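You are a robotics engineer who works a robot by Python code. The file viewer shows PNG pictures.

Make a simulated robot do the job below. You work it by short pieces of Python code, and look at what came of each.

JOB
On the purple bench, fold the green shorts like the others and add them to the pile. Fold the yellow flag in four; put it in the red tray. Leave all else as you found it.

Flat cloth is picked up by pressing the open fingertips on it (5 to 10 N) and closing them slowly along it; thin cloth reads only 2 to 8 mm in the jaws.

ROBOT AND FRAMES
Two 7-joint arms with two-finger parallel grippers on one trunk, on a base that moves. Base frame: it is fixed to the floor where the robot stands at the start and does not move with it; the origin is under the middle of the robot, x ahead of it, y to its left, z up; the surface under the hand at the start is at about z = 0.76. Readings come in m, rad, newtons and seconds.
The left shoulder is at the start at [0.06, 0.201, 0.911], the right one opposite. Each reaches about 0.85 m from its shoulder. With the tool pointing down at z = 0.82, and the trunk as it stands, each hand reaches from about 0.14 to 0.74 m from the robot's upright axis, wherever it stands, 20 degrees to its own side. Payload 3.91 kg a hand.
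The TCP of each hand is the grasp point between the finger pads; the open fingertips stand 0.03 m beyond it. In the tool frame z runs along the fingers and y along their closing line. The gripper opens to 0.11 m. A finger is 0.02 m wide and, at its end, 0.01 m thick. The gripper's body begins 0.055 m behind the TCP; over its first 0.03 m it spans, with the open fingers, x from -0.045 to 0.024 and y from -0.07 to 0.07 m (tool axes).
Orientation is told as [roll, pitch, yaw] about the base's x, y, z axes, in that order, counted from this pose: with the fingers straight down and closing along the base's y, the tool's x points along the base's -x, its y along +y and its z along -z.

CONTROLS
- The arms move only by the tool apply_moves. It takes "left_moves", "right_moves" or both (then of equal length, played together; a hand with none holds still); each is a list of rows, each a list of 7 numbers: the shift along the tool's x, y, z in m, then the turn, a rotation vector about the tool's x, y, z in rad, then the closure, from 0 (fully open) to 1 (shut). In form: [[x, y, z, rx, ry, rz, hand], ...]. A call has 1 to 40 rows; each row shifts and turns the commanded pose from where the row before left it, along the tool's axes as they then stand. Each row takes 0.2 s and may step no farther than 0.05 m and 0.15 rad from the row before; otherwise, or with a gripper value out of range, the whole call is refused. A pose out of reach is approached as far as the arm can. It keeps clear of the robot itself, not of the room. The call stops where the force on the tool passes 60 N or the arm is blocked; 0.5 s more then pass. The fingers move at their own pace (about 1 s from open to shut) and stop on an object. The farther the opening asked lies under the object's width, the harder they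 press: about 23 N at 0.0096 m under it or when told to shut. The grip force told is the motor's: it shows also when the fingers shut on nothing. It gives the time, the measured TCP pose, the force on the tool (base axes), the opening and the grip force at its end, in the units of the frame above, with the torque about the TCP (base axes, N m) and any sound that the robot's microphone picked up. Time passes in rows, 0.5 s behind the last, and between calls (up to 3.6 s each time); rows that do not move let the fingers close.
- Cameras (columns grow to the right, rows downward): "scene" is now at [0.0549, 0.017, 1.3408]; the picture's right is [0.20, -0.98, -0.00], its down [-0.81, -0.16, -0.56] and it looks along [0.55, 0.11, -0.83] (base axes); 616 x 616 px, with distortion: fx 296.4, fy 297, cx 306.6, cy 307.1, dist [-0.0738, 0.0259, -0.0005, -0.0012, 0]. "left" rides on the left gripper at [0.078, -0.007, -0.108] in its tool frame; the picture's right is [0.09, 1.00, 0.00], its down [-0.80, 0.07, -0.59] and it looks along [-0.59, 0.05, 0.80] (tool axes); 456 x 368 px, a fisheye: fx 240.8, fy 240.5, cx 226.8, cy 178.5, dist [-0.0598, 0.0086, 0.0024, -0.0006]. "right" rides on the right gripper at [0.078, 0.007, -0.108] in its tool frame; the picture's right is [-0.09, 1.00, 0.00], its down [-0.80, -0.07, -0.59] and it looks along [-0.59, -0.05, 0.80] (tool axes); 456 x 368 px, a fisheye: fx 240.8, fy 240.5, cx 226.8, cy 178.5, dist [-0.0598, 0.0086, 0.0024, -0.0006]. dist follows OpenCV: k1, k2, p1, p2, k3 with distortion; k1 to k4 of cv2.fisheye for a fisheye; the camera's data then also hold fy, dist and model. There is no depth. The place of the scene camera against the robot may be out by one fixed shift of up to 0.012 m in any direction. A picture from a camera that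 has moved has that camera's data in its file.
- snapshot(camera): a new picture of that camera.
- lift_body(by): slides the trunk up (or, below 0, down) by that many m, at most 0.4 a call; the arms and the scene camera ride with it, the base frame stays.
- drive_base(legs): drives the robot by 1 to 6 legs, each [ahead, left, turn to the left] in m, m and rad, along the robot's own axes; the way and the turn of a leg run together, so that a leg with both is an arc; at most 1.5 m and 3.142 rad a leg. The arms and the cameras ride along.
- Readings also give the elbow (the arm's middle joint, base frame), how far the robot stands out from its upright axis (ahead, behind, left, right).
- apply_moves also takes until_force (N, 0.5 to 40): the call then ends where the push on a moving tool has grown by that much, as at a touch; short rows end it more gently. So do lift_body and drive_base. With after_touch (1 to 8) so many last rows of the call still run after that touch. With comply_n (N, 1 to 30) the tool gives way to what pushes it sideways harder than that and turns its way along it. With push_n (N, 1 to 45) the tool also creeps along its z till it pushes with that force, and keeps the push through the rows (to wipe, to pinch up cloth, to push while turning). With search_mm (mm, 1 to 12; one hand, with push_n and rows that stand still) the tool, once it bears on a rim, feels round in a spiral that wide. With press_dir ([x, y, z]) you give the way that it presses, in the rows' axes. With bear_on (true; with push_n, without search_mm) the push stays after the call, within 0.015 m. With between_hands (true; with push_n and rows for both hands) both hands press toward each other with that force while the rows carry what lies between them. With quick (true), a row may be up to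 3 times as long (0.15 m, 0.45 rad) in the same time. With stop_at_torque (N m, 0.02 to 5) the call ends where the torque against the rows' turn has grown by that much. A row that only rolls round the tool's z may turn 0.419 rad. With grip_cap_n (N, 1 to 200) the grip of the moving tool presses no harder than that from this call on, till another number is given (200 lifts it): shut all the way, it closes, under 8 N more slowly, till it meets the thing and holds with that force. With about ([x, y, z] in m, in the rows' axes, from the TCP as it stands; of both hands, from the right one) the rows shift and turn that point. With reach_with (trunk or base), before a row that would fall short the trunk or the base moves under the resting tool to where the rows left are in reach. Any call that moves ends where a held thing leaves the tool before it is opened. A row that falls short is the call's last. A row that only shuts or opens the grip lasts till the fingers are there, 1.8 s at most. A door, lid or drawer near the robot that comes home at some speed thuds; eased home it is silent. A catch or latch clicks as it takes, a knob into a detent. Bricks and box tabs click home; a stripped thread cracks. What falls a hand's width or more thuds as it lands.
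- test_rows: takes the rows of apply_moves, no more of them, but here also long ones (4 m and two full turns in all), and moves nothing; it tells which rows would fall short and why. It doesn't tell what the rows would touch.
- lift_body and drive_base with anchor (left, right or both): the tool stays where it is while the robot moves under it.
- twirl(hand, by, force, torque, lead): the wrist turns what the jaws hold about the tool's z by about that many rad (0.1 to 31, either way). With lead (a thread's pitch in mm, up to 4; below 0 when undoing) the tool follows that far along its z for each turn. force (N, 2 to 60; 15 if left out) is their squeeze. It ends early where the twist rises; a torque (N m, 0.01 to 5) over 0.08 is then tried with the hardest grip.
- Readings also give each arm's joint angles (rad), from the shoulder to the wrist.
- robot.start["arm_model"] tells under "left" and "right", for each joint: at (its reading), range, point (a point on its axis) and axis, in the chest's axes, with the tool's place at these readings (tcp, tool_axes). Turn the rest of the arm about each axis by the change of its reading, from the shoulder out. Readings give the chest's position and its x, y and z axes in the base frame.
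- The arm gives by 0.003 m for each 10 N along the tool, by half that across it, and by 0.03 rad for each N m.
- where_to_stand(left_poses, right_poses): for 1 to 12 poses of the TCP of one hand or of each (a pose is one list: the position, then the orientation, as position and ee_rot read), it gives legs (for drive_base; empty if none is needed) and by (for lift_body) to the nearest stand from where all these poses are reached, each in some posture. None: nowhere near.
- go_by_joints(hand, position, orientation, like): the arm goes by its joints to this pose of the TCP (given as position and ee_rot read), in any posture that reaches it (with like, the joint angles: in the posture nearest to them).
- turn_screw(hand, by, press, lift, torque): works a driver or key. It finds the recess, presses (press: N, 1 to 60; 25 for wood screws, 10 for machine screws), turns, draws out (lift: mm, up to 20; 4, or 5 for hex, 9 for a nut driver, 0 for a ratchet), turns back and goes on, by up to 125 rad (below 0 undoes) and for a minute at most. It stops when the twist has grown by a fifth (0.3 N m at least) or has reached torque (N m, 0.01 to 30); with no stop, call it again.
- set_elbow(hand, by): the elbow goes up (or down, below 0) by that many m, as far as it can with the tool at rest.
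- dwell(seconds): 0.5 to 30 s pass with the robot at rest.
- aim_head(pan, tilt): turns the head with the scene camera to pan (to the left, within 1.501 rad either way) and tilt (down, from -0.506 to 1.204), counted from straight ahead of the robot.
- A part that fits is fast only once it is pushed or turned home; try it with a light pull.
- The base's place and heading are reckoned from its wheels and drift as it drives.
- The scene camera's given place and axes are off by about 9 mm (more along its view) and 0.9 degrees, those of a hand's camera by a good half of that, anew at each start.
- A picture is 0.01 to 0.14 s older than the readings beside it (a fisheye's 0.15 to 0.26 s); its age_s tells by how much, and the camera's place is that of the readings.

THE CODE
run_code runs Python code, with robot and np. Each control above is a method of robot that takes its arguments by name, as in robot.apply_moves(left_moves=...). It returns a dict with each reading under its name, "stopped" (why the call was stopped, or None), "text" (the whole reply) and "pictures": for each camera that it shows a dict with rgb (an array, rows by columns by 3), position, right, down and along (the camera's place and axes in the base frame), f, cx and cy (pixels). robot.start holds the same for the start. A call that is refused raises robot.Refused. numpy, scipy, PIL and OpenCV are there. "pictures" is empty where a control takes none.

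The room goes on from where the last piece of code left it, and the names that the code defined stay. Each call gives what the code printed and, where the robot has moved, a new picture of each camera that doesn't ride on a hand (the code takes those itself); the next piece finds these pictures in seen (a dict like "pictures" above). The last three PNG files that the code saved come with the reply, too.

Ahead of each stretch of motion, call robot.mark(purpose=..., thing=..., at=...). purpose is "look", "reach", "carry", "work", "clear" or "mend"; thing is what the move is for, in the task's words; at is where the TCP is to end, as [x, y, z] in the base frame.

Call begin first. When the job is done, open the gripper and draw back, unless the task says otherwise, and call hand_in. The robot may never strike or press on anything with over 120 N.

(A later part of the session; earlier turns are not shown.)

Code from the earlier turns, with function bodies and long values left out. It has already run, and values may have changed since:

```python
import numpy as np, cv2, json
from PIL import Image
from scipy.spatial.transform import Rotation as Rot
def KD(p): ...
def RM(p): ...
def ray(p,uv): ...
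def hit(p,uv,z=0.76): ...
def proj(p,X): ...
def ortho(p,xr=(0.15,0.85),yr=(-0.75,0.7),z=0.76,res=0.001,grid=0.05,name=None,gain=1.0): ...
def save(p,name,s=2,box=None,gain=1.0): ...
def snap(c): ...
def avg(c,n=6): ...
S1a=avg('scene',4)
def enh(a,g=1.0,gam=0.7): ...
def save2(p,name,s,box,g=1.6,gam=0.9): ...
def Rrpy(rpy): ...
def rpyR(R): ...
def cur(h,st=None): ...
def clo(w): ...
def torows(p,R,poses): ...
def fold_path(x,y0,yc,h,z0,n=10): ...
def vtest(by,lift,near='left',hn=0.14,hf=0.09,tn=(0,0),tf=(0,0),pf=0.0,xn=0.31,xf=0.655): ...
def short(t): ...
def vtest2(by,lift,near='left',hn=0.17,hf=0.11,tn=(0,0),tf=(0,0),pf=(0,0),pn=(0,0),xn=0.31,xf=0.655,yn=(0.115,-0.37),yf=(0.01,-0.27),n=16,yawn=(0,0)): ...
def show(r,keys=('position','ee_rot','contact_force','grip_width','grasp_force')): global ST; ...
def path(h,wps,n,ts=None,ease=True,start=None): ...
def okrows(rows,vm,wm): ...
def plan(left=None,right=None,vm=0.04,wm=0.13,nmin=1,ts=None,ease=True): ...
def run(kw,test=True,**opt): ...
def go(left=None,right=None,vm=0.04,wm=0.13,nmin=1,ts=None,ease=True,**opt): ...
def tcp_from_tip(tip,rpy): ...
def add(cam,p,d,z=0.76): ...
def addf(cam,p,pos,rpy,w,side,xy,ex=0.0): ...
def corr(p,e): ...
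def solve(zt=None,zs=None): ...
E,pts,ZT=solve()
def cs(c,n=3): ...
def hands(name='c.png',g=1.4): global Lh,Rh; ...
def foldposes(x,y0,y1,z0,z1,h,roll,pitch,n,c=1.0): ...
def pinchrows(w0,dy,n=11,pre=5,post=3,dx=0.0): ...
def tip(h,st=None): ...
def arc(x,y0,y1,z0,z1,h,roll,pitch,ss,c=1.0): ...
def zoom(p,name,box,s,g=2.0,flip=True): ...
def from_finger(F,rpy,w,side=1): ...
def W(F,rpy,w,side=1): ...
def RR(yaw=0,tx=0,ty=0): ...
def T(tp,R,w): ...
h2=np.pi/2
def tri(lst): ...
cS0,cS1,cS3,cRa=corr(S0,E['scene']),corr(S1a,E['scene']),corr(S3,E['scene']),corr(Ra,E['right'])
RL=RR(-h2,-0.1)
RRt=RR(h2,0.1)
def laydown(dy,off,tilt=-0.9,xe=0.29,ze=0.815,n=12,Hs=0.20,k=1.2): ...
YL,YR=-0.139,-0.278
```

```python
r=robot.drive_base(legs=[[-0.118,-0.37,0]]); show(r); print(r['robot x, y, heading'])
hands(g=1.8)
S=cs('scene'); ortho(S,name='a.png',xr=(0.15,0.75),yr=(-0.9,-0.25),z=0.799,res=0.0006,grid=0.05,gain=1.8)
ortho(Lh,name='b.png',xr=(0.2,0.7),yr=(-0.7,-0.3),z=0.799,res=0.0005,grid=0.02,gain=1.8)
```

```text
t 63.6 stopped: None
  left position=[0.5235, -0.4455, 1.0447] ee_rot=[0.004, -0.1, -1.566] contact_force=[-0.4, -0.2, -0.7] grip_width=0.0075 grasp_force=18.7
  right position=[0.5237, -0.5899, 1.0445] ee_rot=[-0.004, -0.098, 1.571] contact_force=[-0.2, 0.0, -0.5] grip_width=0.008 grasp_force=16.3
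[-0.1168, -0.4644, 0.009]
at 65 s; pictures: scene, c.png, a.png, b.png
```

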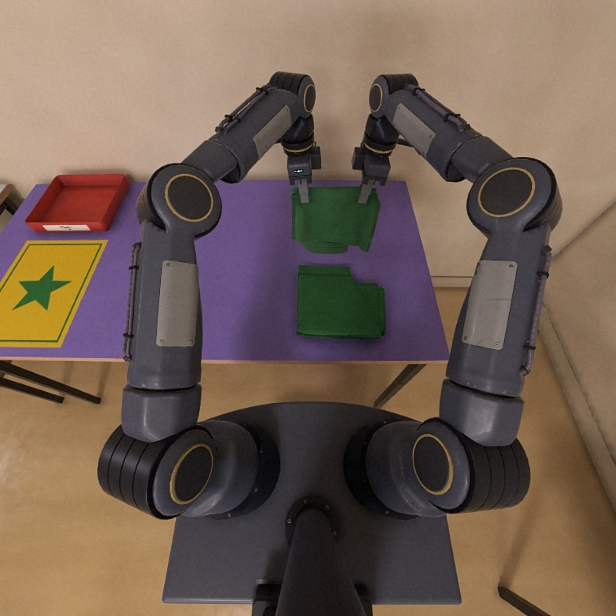

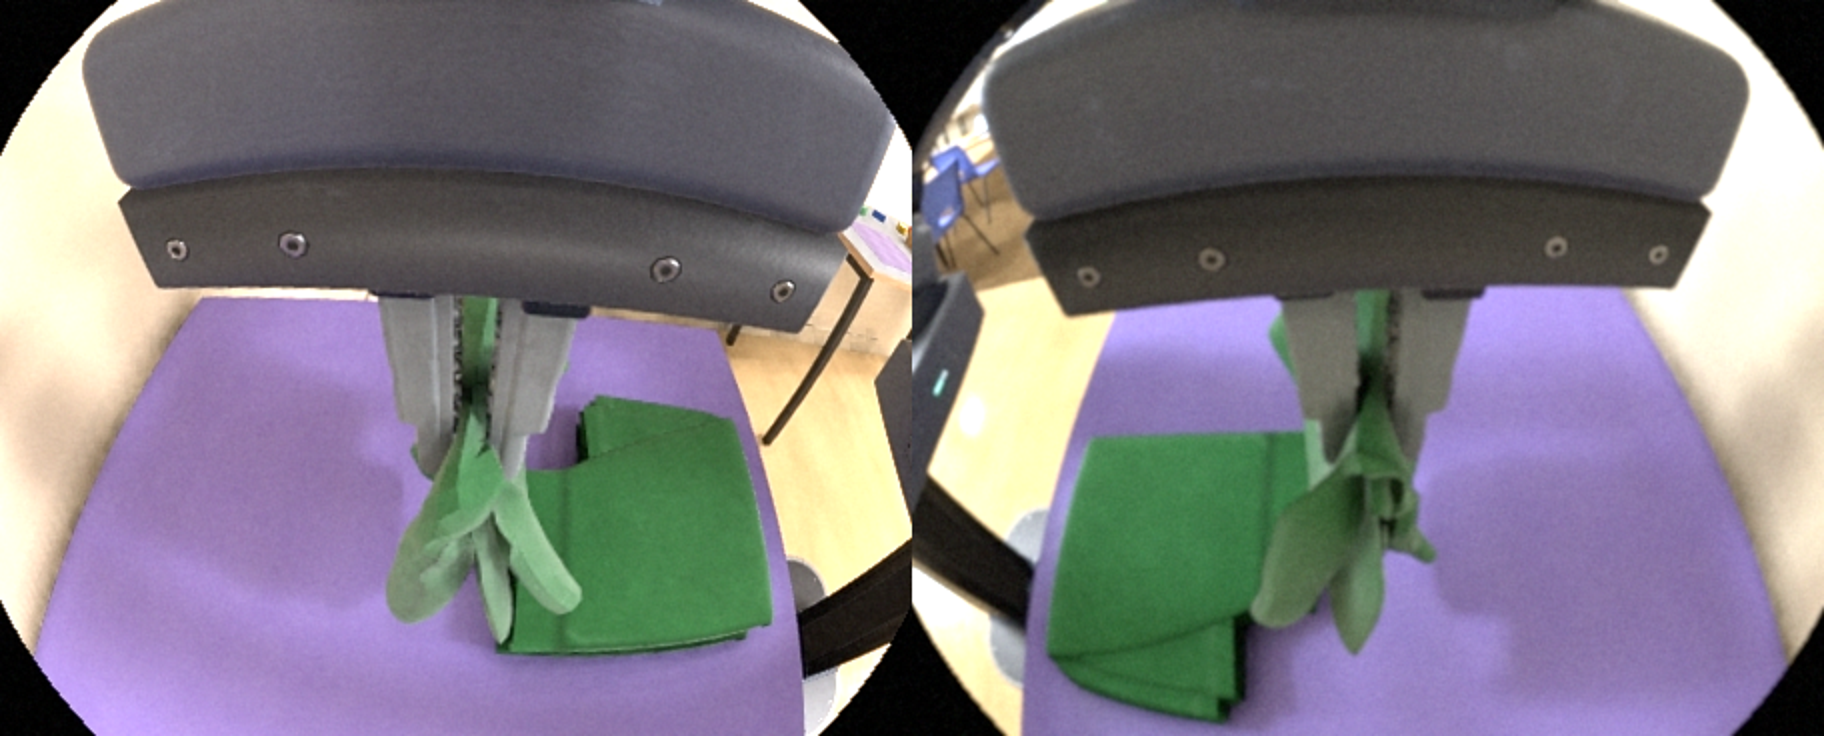

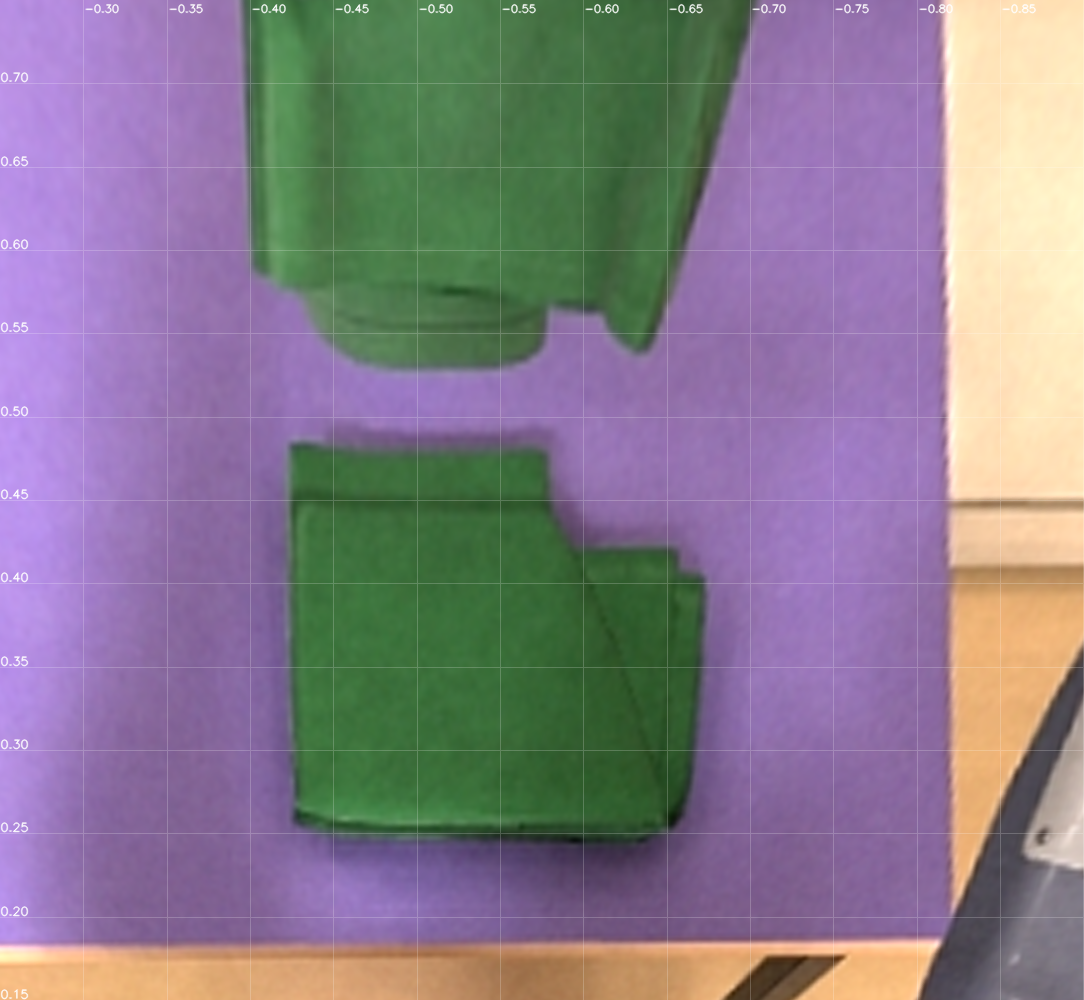

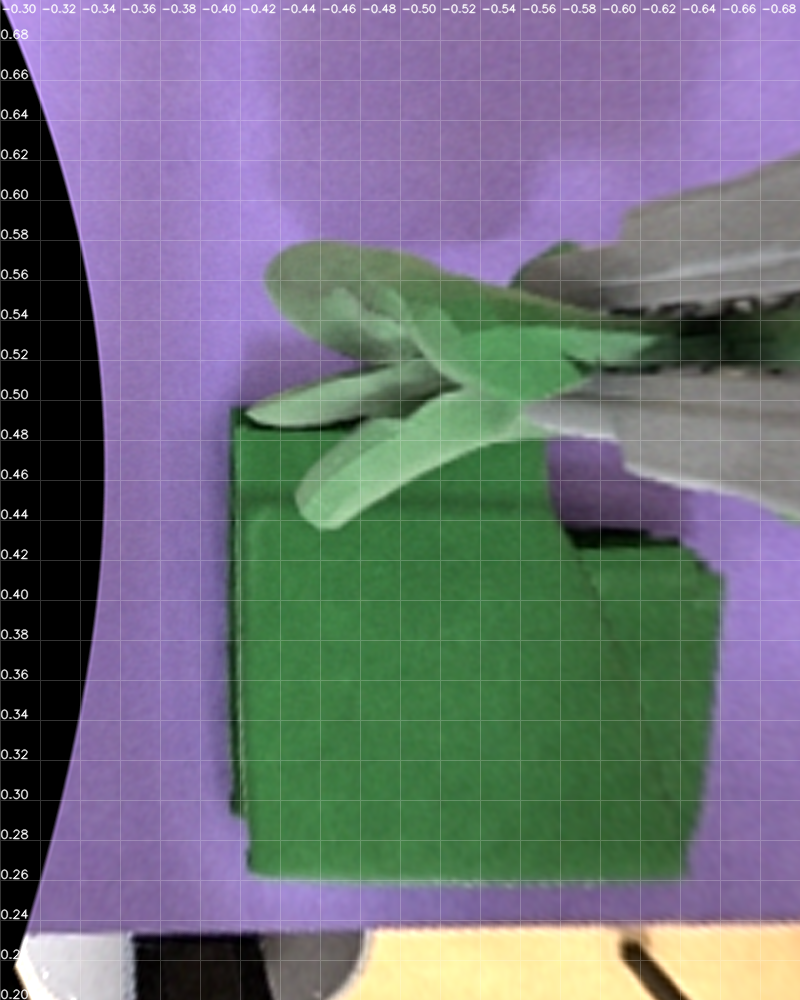

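```python
YL,YR=-0.460,-0.599
def pair(lst):
    return dict(left=[T([x,YL,z],RR(-h2,-0.1,ty),0) for x,z,ty in lst],right=[T([x,YR,z],RR(h2,0.1,ty),0) for x,z,ty in lst])
A=[(0.555,0.968,-0.2),(0.527,0.928,-0.3),(0.45,0.896,-0.5)]
B=[(0.365,0.852,-0.75),(0.288,0.818,-0.9)]
print(short(robot.test_rows(**plan(**pair(A+B),vm=0.03))))
robot.mark(purpose='carry',thing='green shorts, onto the pile',at=[0.265,-0.53,0.837])
r=go(**pair(A),vm=0.016)
hands(g=1.8)
S=cs('scene'); zoom(S,'a.png',(260,200,420,360),6,flip=False)
```

```text
{}
t 69.3 stopped: None
  left position=[0.4348, -0.4569, 0.9219] ee_rot=[0.496, -0.089, -1.62] contact_force=[0.0, 0.1, -0.4] grip_width=0.0075 grasp_force=18.5
  right position=[0.4348, -0.602, 0.9226] ee_rot=[-0.496, -0.093, 1.616] contact_force=[0.2, 0.0, -0.2] grip_width=0.008 grasp_force=15.3
  >> left joints allow a turn about the tool's z of: [2.793, -5.061]
  >> right joints allow a turn about the tool's z of: [5.585, -2.618]
at 69 s; pictures: scene, c.png, a.png
```

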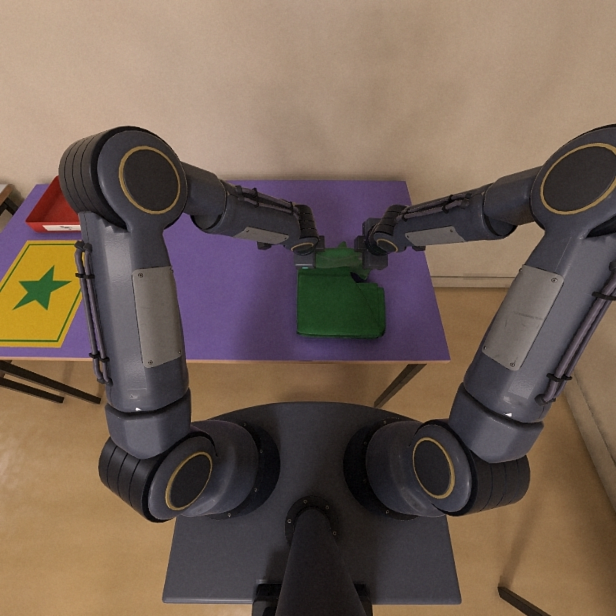

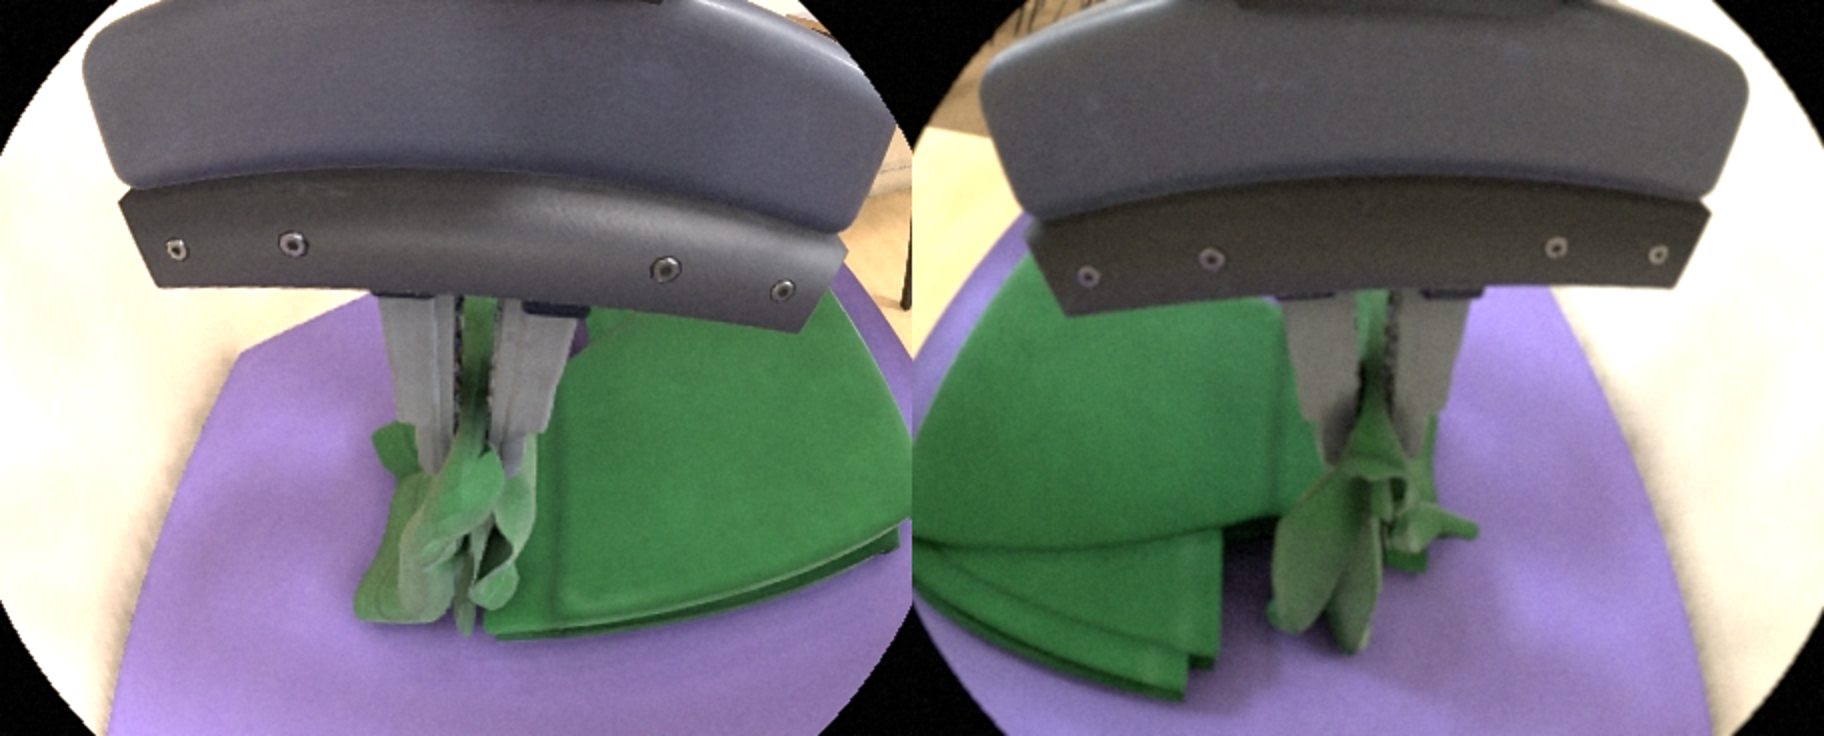

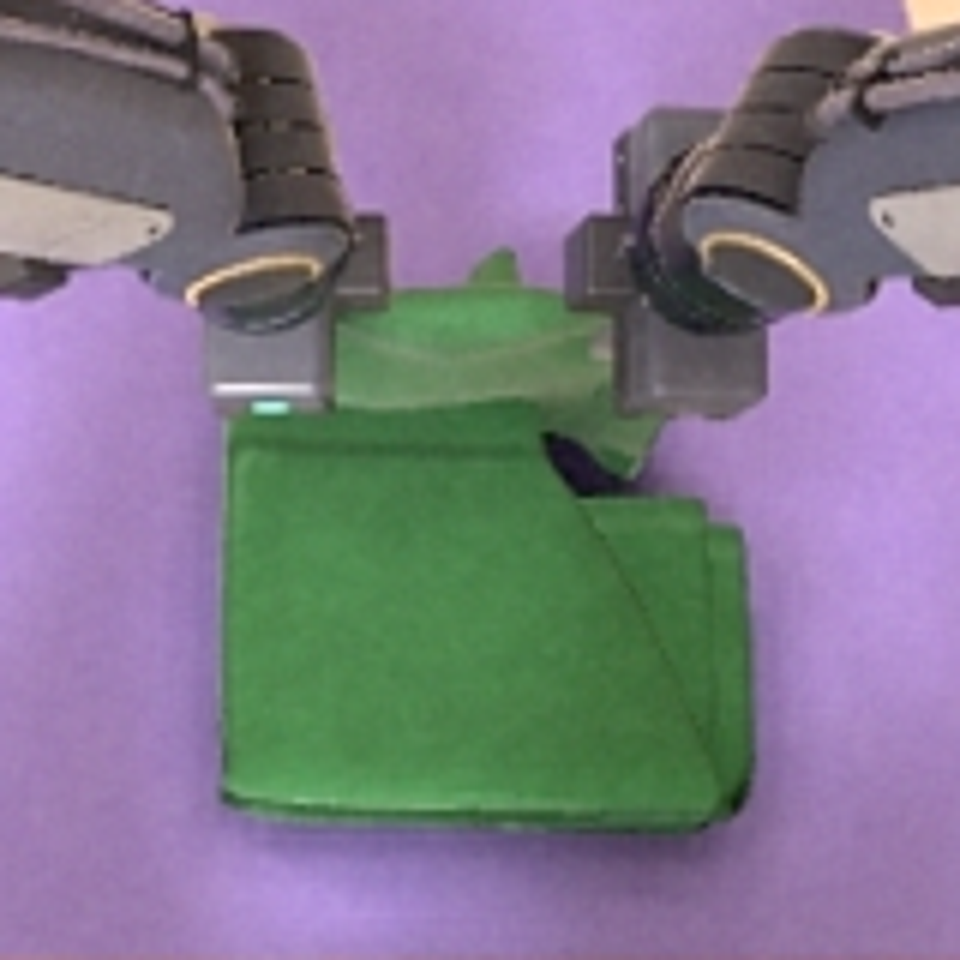

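```python
B=[(0.372,0.866,-0.72),(0.312,0.834,-0.85),(0.288,0.819,-0.9)]
r=go(**pair(B),vm=0.016)
hands(g=1.8)
S=cs('scene'); ortho(S,name='a.png',xr=(0.15,0.65),yr=(-0.8,-0.3),z=0.81,res=0.0005,grid=0.05,gain=1.8)
ortho(Lh,name='b.png',xr=(0.2,0.55),yr=(-0.6,-0.35),z=0.805,res=0.0004,grid=0.02,gain=1.8)
```

```text
t 74.2 stopped: None
  left position=[0.2651, -0.4571, 0.837] ee_rot=[0.908, -0.061, -1.648] contact_force=[1.3, 0.1, 1.8] grip_width=0.0075 grasp_force=19.2
  right position=[0.2659, -0.6027, 0.8369] ee_rot=[-0.909, -0.054, 1.649] contact_force=[2.4, -0.4, 2.5] grip_width=0.008 grasp_force=15.5
  >> left joints allow a turn about the tool's z of: [0.0, -2.618]
  >> right joints allow a turn about the tool's z of: [5.411, 0.0]
at 74 s; pictures: scene, c.png, a.png, b.png
```

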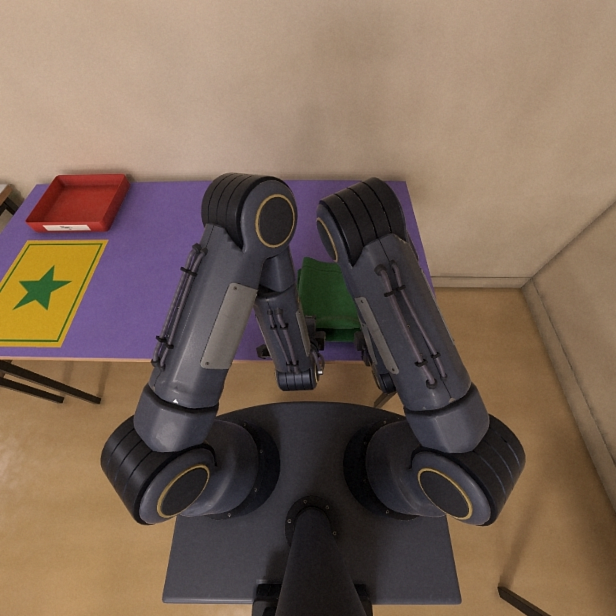

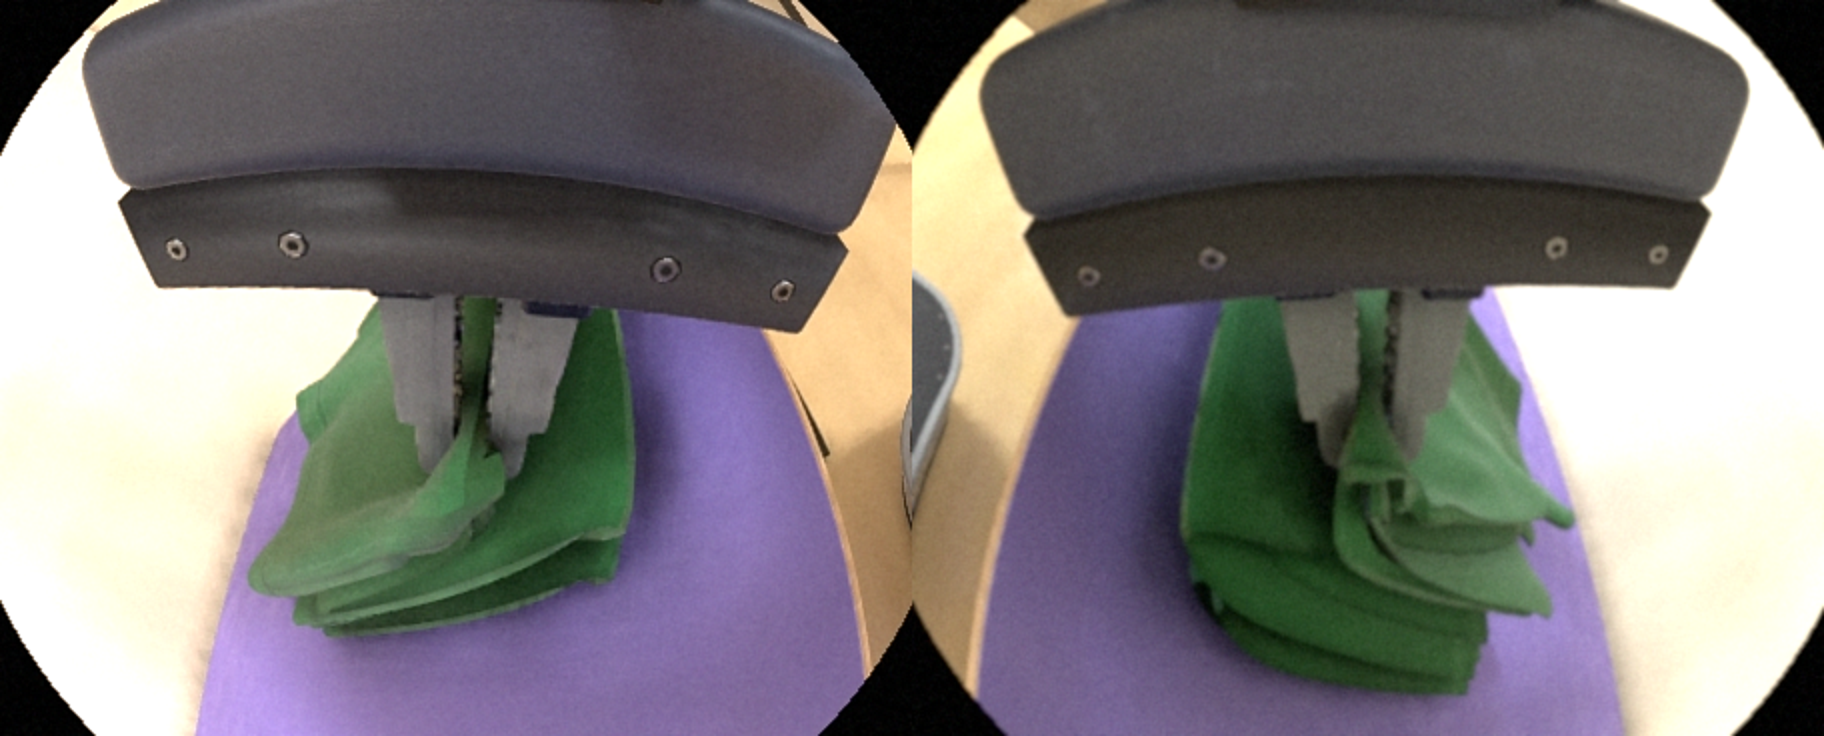

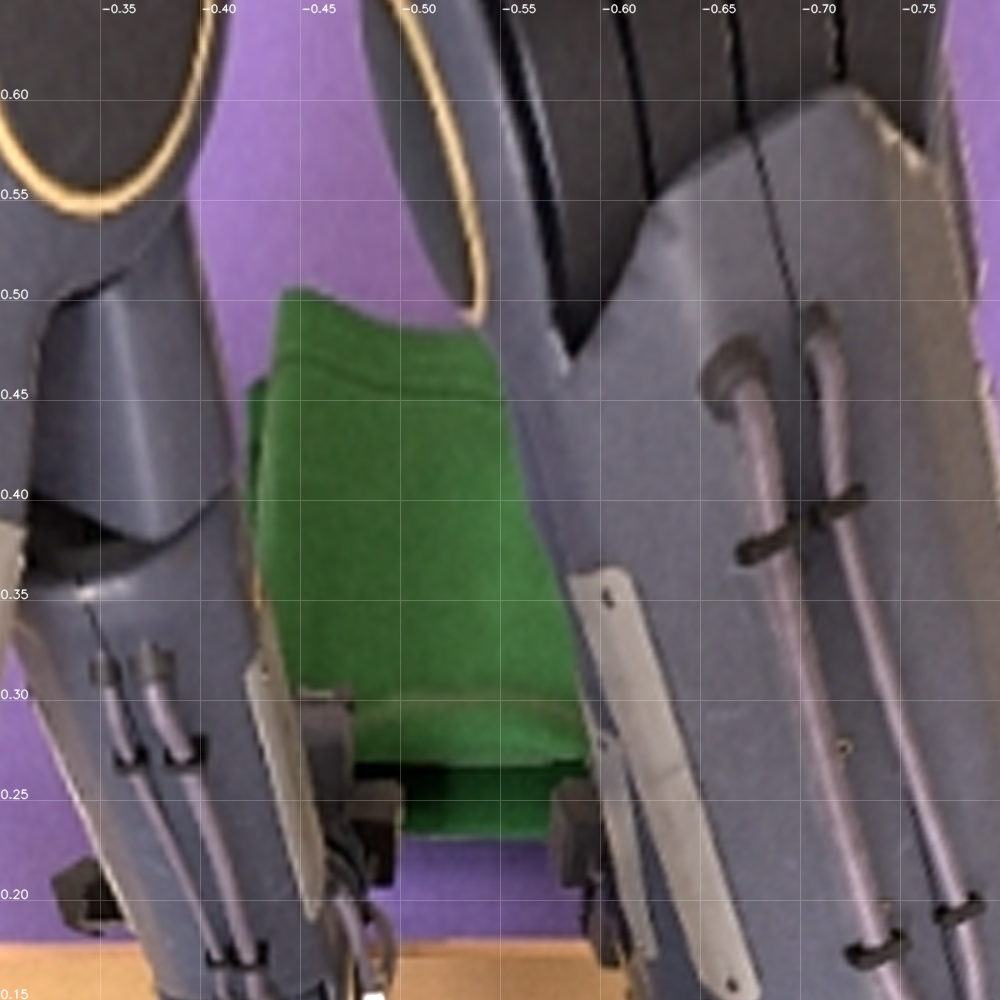

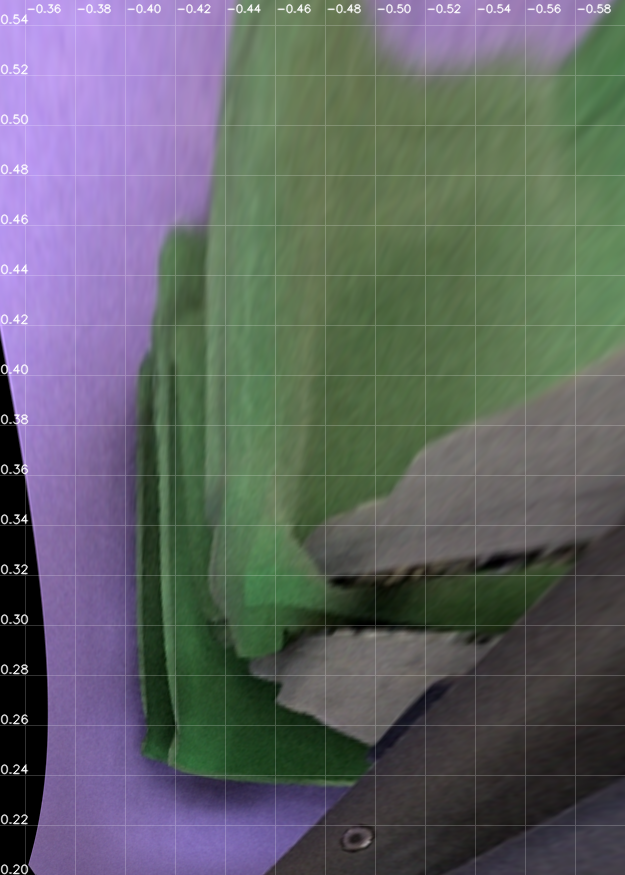

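```python
def pairF(lst):
    return dict(left=[W([x,YL,z],RR(-h2,-0.1,ty),w,-1) for x,z,ty,w in lst],right=[W([x,YR,z],RR(h2,0.1,ty),w,1) for x,z,ty,w in lst])
def from_finger(F,o,w,side=1):
    R=Rrpy(o) if np.ndim(o)==1 else o
    return np.array(F,float)-R@np.array([0,side*w/2,0.03])
r=go(**pair([(0.287,0.825,-0.9),(0.276,0.825,-0.88)]),nmin=4)
robot.mark(purpose='clear',thing='green shorts',at=[0.24,-0.53,0.95])
r=go(**pairF([(0.272,0.821,-0.88,0.04)]),nmin=4,ease=False)
r=go(**pairF([(0.228,0.838,-0.68,0.04),(0.225,0.92,-0.3,0.045)]),vm=0.02)
hands(g=1.8)
S=cs('scene'); ortho(S,name='a.png',xr=(0.15,0.65),yr=(-0.8,-0.3),z=0.81,res=0.0005,grid=0.05,gain=1.8)
```

```text
t 75.4 stopped: None
  left position=[0.2527, -0.4568, 0.8436] ee_rot=[0.88, -0.061, -1.648] contact_force=[0.8, -0.2, 0.4] grip_width=0.0075 grasp_force=18.5
  right position=[0.2529, -0.6022, 0.8439] ee_rot=[-0.881, -0.066, 1.648] contact_force=[0.6, -0.3, -0.1] grip_width=0.008 grasp_force=15.1
  >> left joints allow a turn about the tool's z of: [0.175, -2.618]
  >> right joints allow a turn about the tool's z of: [5.411, 0.0]
t 76.8 stopped: None
  left position=[0.2622, -0.457, 0.8555] ee_rot=[0.881, -0.07, -1.648] contact_force=[-0.4, 0.0, 0.0] grip_width=0.0405 grasp_force=0.0
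  right position=[0.2608, -0.6014, 0.8547] ee_rot=[-0.876, -0.066, 1.648] contact_force=[-0.2, -0.6, -0.4] grip_width=0.0405 grasp_force=0.3
  >> left joints allow a turn about the tool's z of: [0.524, -2.618]
  >> right joints allow a turn about the tool's z of: [5.934, -0.175]
t 78.9 stopped: None
  left position=[0.2371, -0.4575, 0.9553] ee_rot=[0.307, -0.092, -1.6] contact_force=[-0.3, -0.5, 0.8] grip_width=0.0435 grasp_force=0.0
  right position=[0.2378, -0.6024, 0.9558] ee_rot=[-0.311, -0.094, 1.606] contact_force=[-0.1, -0.1, 0.1] grip_width=0.045 grasp_force=0.0
  >> left joints allow a turn about the tool's z of: [3.142, -4.712]
  >> right joints allow a turn about the tool's z of: [5.585, -2.443]
at 79 s; pictures: scene, c.png, a.png
```

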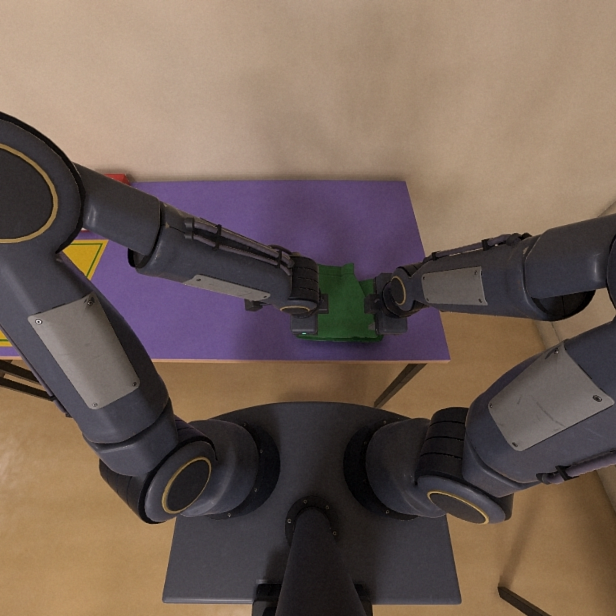

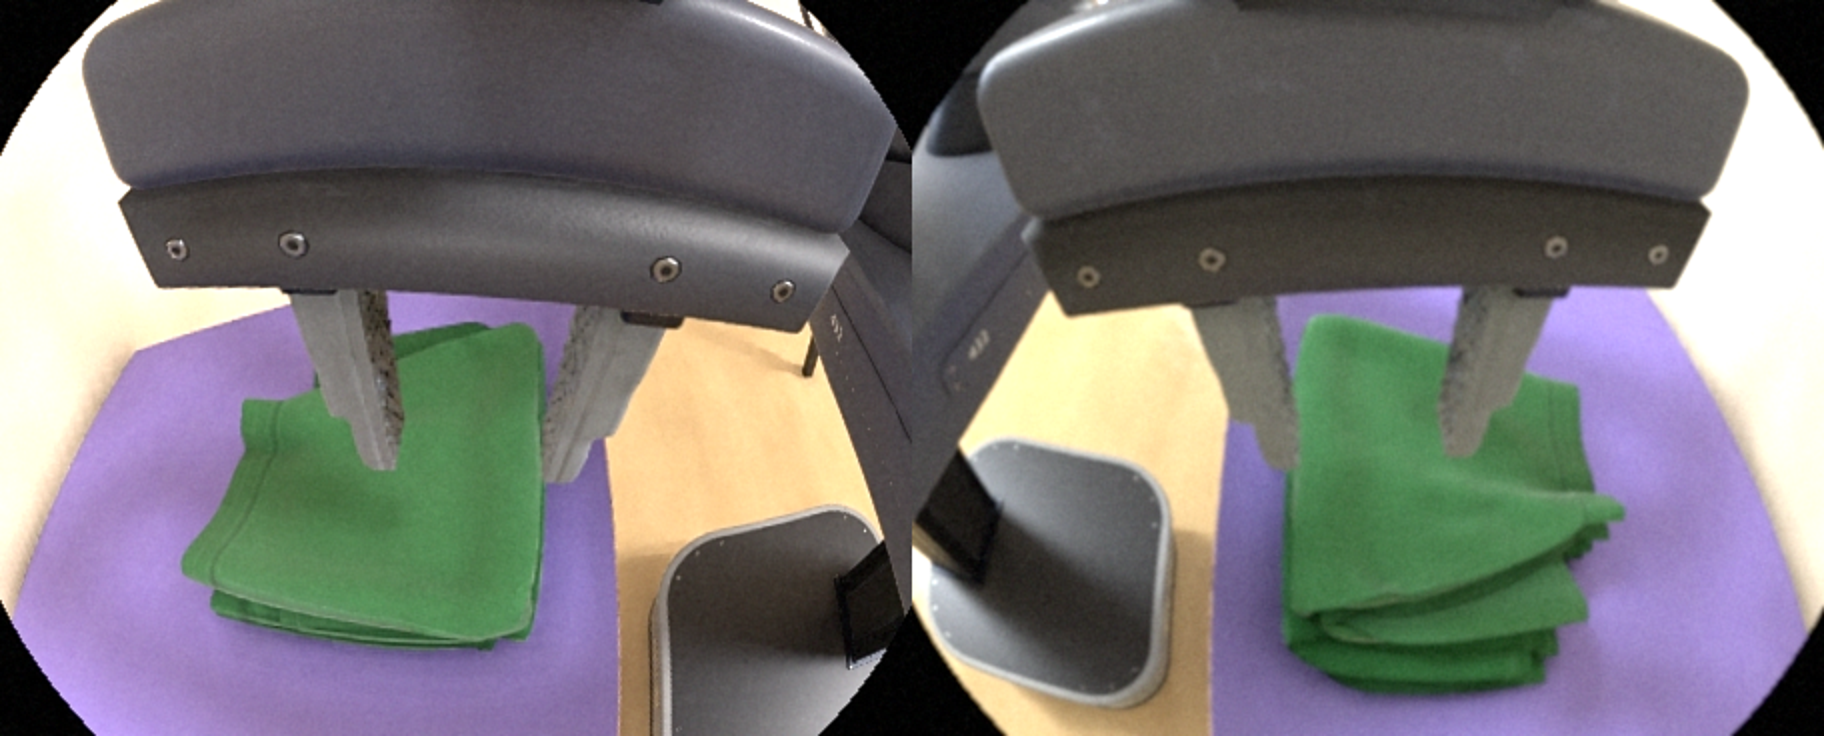

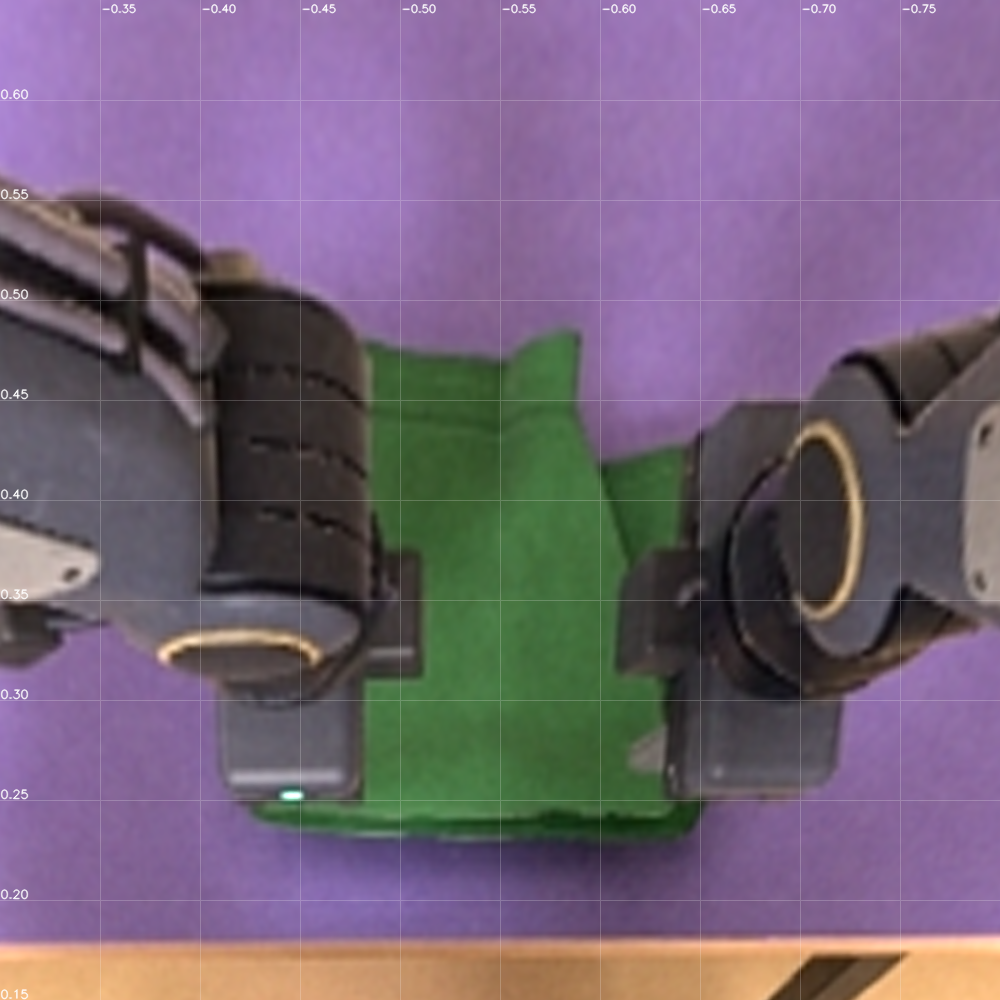

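```python
print(r['chest position'],r['robot x, y, heading'],r['stands out'],r['trunk travel left (down, up)'])
Image.fromarray(np.hstack([enh(Lh['rgb'],1.8,0.7)[::-1,::-1][:,256:],enh(Rh['rgb'],1.8,0.7)[::-1,::-1][:,:200]])).resize((1600,1472),Image.BICUBIC).save('a.png')
zoom(S,'b.png',(10,160,150,250),8,g=1.5,flip=False)
zoom(cS3,'c.png',(100,180,240,270),8,g=1.5,flip=False)
S4=S
```

```text
[-0.1155, -0.4655, 1.0801] [-0.1169, -0.4645, 0.009] [0.4, 0.29, 0.31, 0.3] [-0.525, 0.065]
at 79 s; pictures: a.png, b.png, c.png
```

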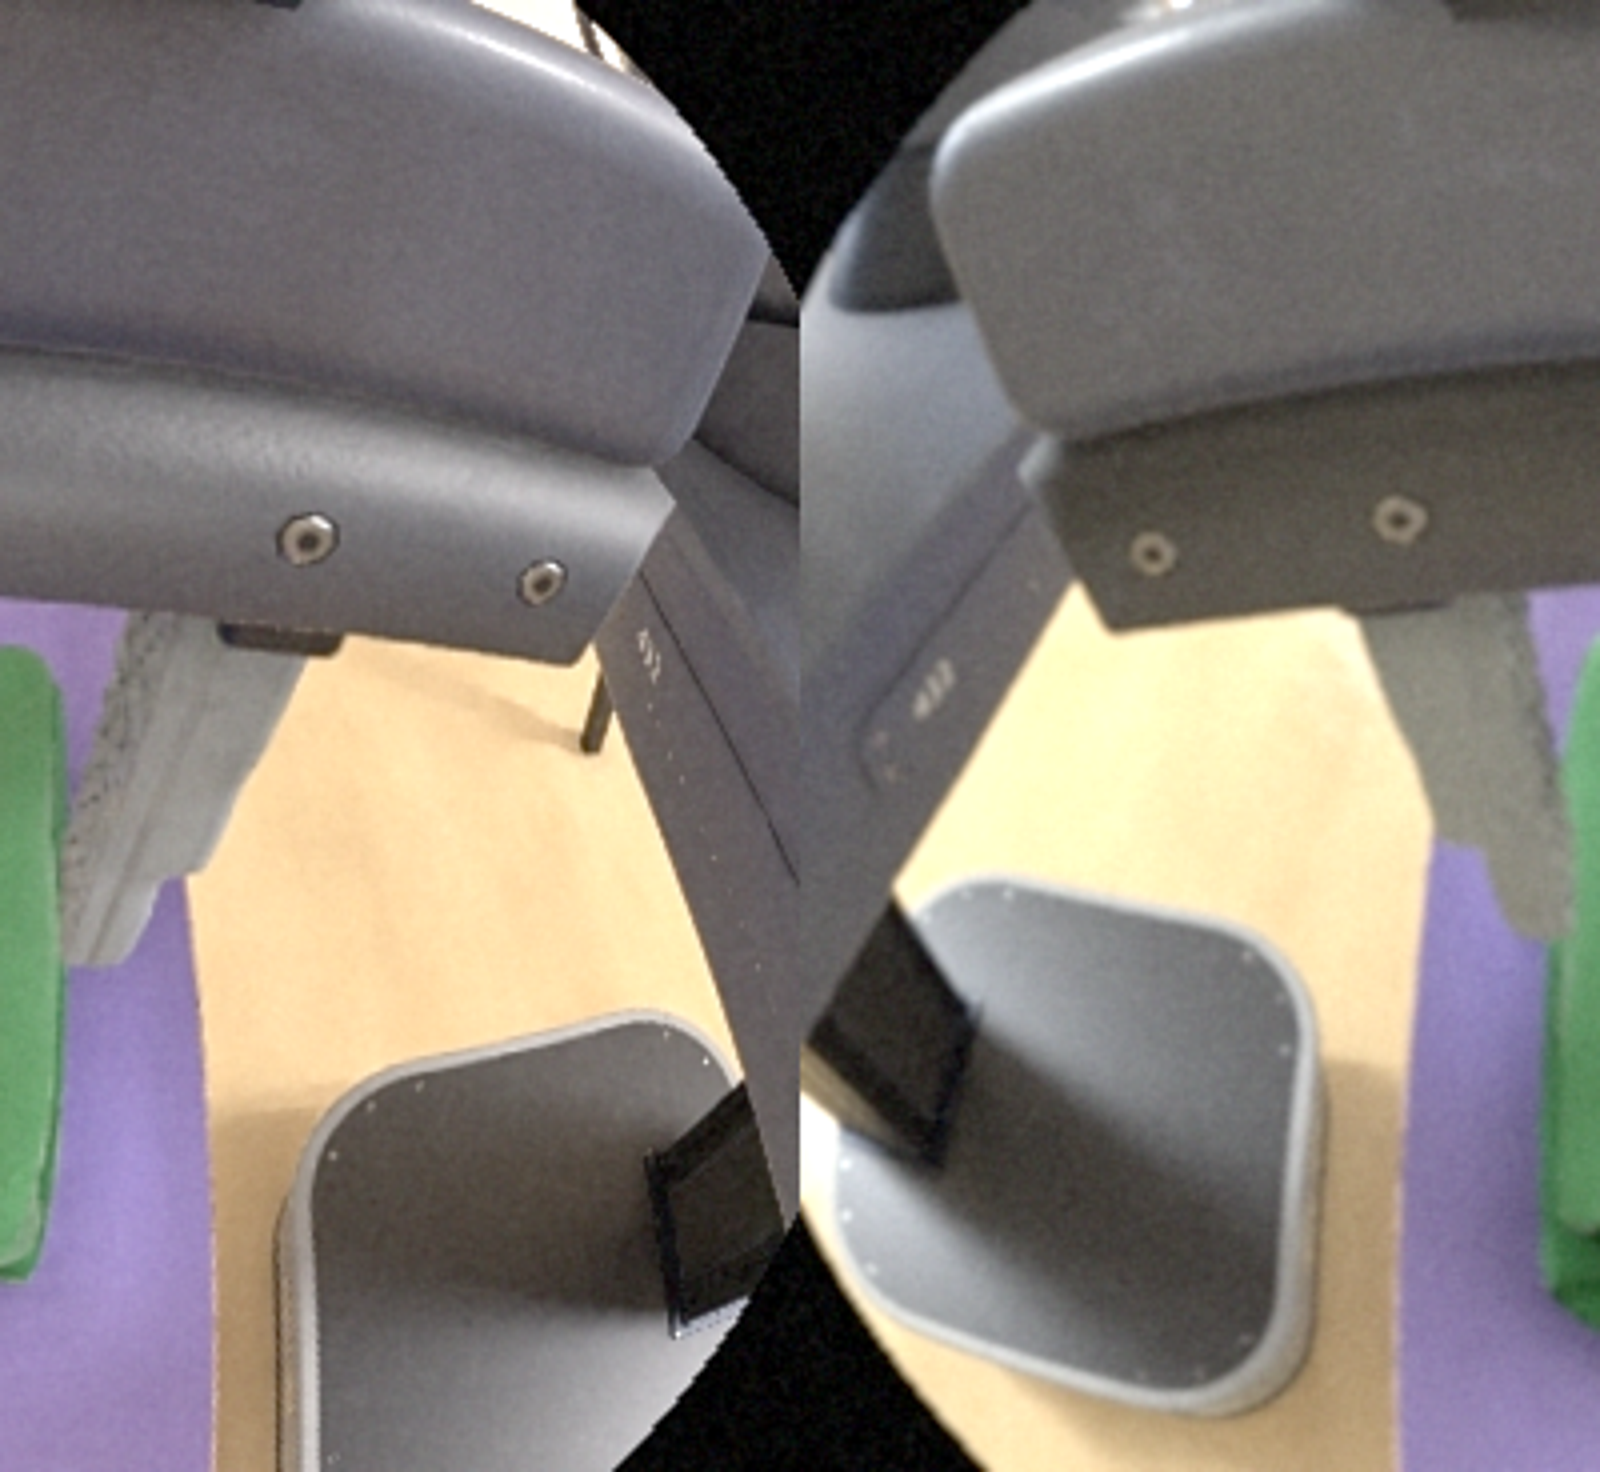

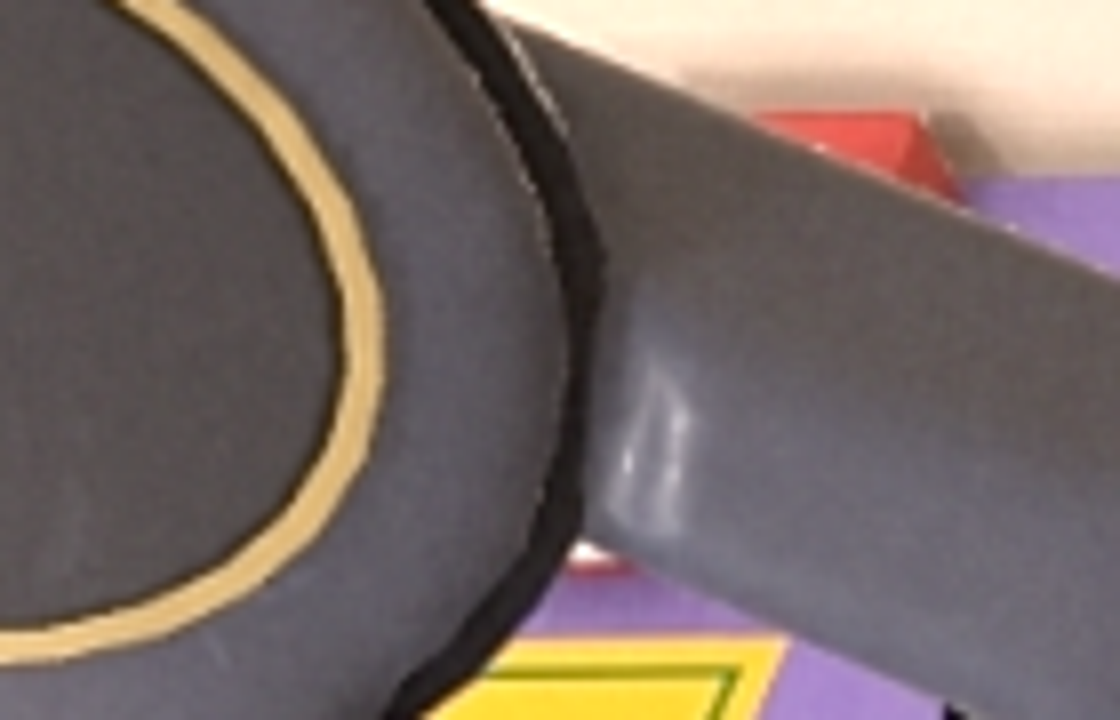

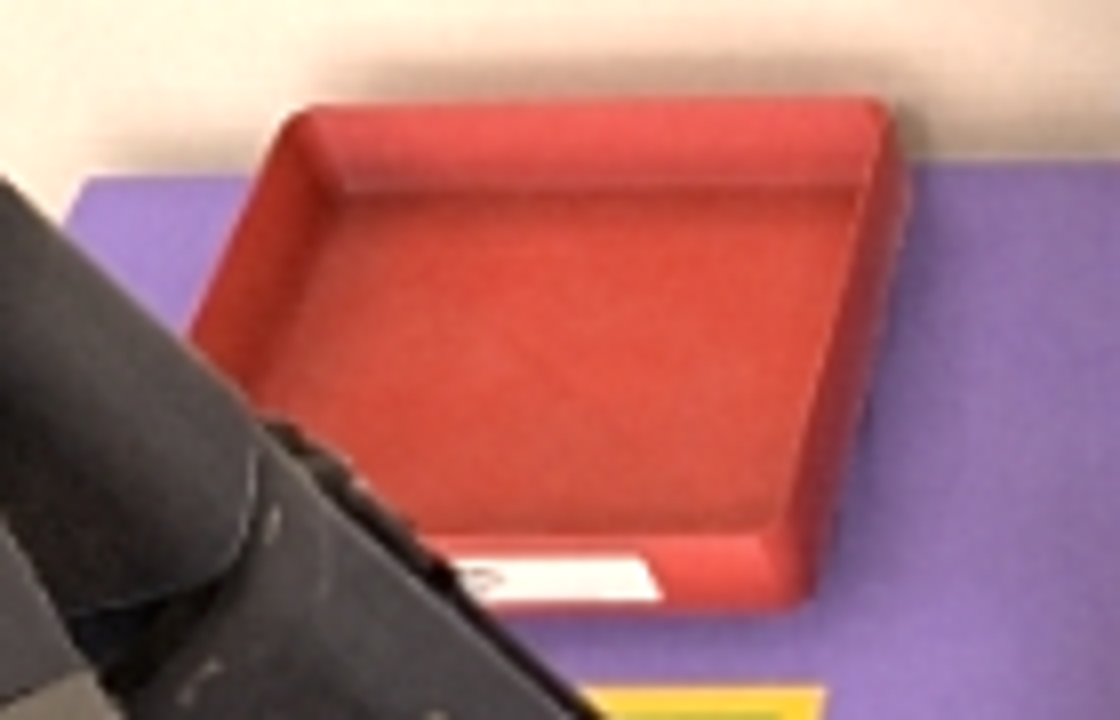

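```python
def hitx(p,uv,x):
    d=ray(p,uv)[0]; o=np.array(p['position']); return (o+d*(x-o[0])/d[0]).round(3)
for x in (0.055,0.03,0.0):
    print('chest lower edge if at x',x,hitx(Lh,[455-431,367-232.5],x),hitx(Rh,[455-47.5,367-180],x))
px=lambda a,b:[100+a/8-.5,180+b/8-.5]
nb=hit(cS3,px(700,612),0.76)[0]; print('near bottom',nb,'near rim',hitx(cS3,px(700,534),nb[0]))
fb=hit(cS3,px(600,188),0.763)[0]; print('far floor',fb,'far rim',hitx(cS3,px(600,98),fb[0]))
print('left floor',hit(cS3,px(290,300),0.763),'right bottom',hit(cS3,px(870,400),0.76))
print('base front/top guess',hit(Lh,[455-(256+300/4),367-1300/4],0.25),hit(Rh,[455-(1310-800)/4,367-1150/4],0.25))
bxy=np.array(r['robot x, y, heading'][:2])
def vrun(Ls,Rs,bx,by,lift=0.0):
    off=np.array([bx-bxy[0],by-bxy[1],lift])
    Lp=[(w[0]-off,w[1],1.0) for w in Ls]; Rp=[(w[0]-off,w[1],1.0) for w in Rs]
    return short(robot.test_rows(left_moves=torows(*cur('left'),Lp),right_moves=torows(*cur('right'),Rp)))
def pairpose(c,z,ang,half,ty=0.0,tx=0.1,w=0):
    """two hands across a line; ang=0: side by side (left at +y). returns left,right waypoints"""
    Z=Rot.from_euler('z',ang).as_matrix(); o=Z@np.array([0,half,0]); c=np.array([c[0],c[1],z])
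    return T(c+o,Z@RR(-h2,-tx,ty),w),T(c-o,Z@RR(h2,tx,ty),w)
def seq(lst):
    a=[pairpose(*x) for x in lst]; return [q[0] for q in a],[q[1] for q in a]
yc=0.39
first=[((0.425,yc),0.85,0,0.13,0,0),((0.425,yc),0.76,0,0.13,0,0),((0.425,yc),0.96,0,0.13,0,0),((0.62,yc),0.95,0,0.13,-0.2,0),((0.37,yc),0.775,0,0.13,-0.7,0),((0.35,yc),0.85,0,0.13,-0.3,0)]
tray=[((0.75,yc),0.96,0,0.08,-0.5,0.1),((0.885,yc),0.90,0,0.08,-0.75,0.1),((0.82,yc),0.83,0,0.08,-0.65,0.1),((0.75,yc),0.775,0,0.08,-0.5,0.1)]
for bx in (0.0,0.03,0.06,0.1):
    print(bx,'first',vrun(*seq(first),bx,yc),'tray',vrun(*seq(first[:1]+tray),bx,yc))
    for sg in (1,-1):
        second=[((0.45,yc),0.86,sg*0.8,0.08),((0.45,yc),0.84,sg*h2,0.08),((0.45,yc),0.76,sg*h2,0.08),((0.45,yc),0.92,sg*h2,0.08),((0.55,yc),0.96,sg*0.8,0.08)]
        print('   second',sg,vrun(*seq(first[:1]+second+tray[:1]),bx,yc))
```

```text
chest lower edge if at x 0.055 [ 0.055 -0.475  0.833] [ 0.055 -0.52   0.836]
chest lower edge if at x 0.03 [ 0.03  -0.492  0.798] [ 0.03  -0.491  0.8  ]
chest lower edge if at x 0.0 [ 0.    -0.512  0.755] [ 0.    -0.456  0.756]
near bottom [0.66548706 0.30292299 0.76      ] near rim [0.665 0.286 0.808]
far floor [0.91682836 0.40563669 0.763     ] far rim [0.917 0.386 0.814]
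left floor [[0.84545967 0.53276205 0.763     ]] right bottom [[0.78345071 0.25357644 0.76      ]]
base front/top guess [[ 0.11702274 -0.48603991  0.25      ]] [[ 0.12140909 -0.44858245  0.25      ]]
0.0 first {} tray {'l': ('3', 'joint 4 at its end (1 is at ', '0.036'), 'r': ('3', 'joint 4 at its end (1 is at ', '0.033')}
   second 1 {}
   second -1 {}
0.03 first {'l': ('5', 'the arm would meet the robot', '0.007'), 'r': ('5', 'the arm would meet the robot', '0.009')} tray {}
   second 1 {}
   second -1 {}
0.06 first {'l': ('5', 'the arm would meet the robot', '0.026'), 'r': ('5', 'the arm would meet the robot', '0.027')} tray {}
   second 1 {}
   second -1 {}
0.1 first {'l': ('5, 6', 'the arm would meet the robot', '0.049'), 'r': ('5, 6', 'the arm would meet the robot', '0.05')} tray {}
   second 1 {'l': ('4', 'the arm would meet the robot', '0.03')}
   second -1 {'r': ('4', 'the arm would meet the robot', '0.031')}
at 79 s; pictures: scene
```

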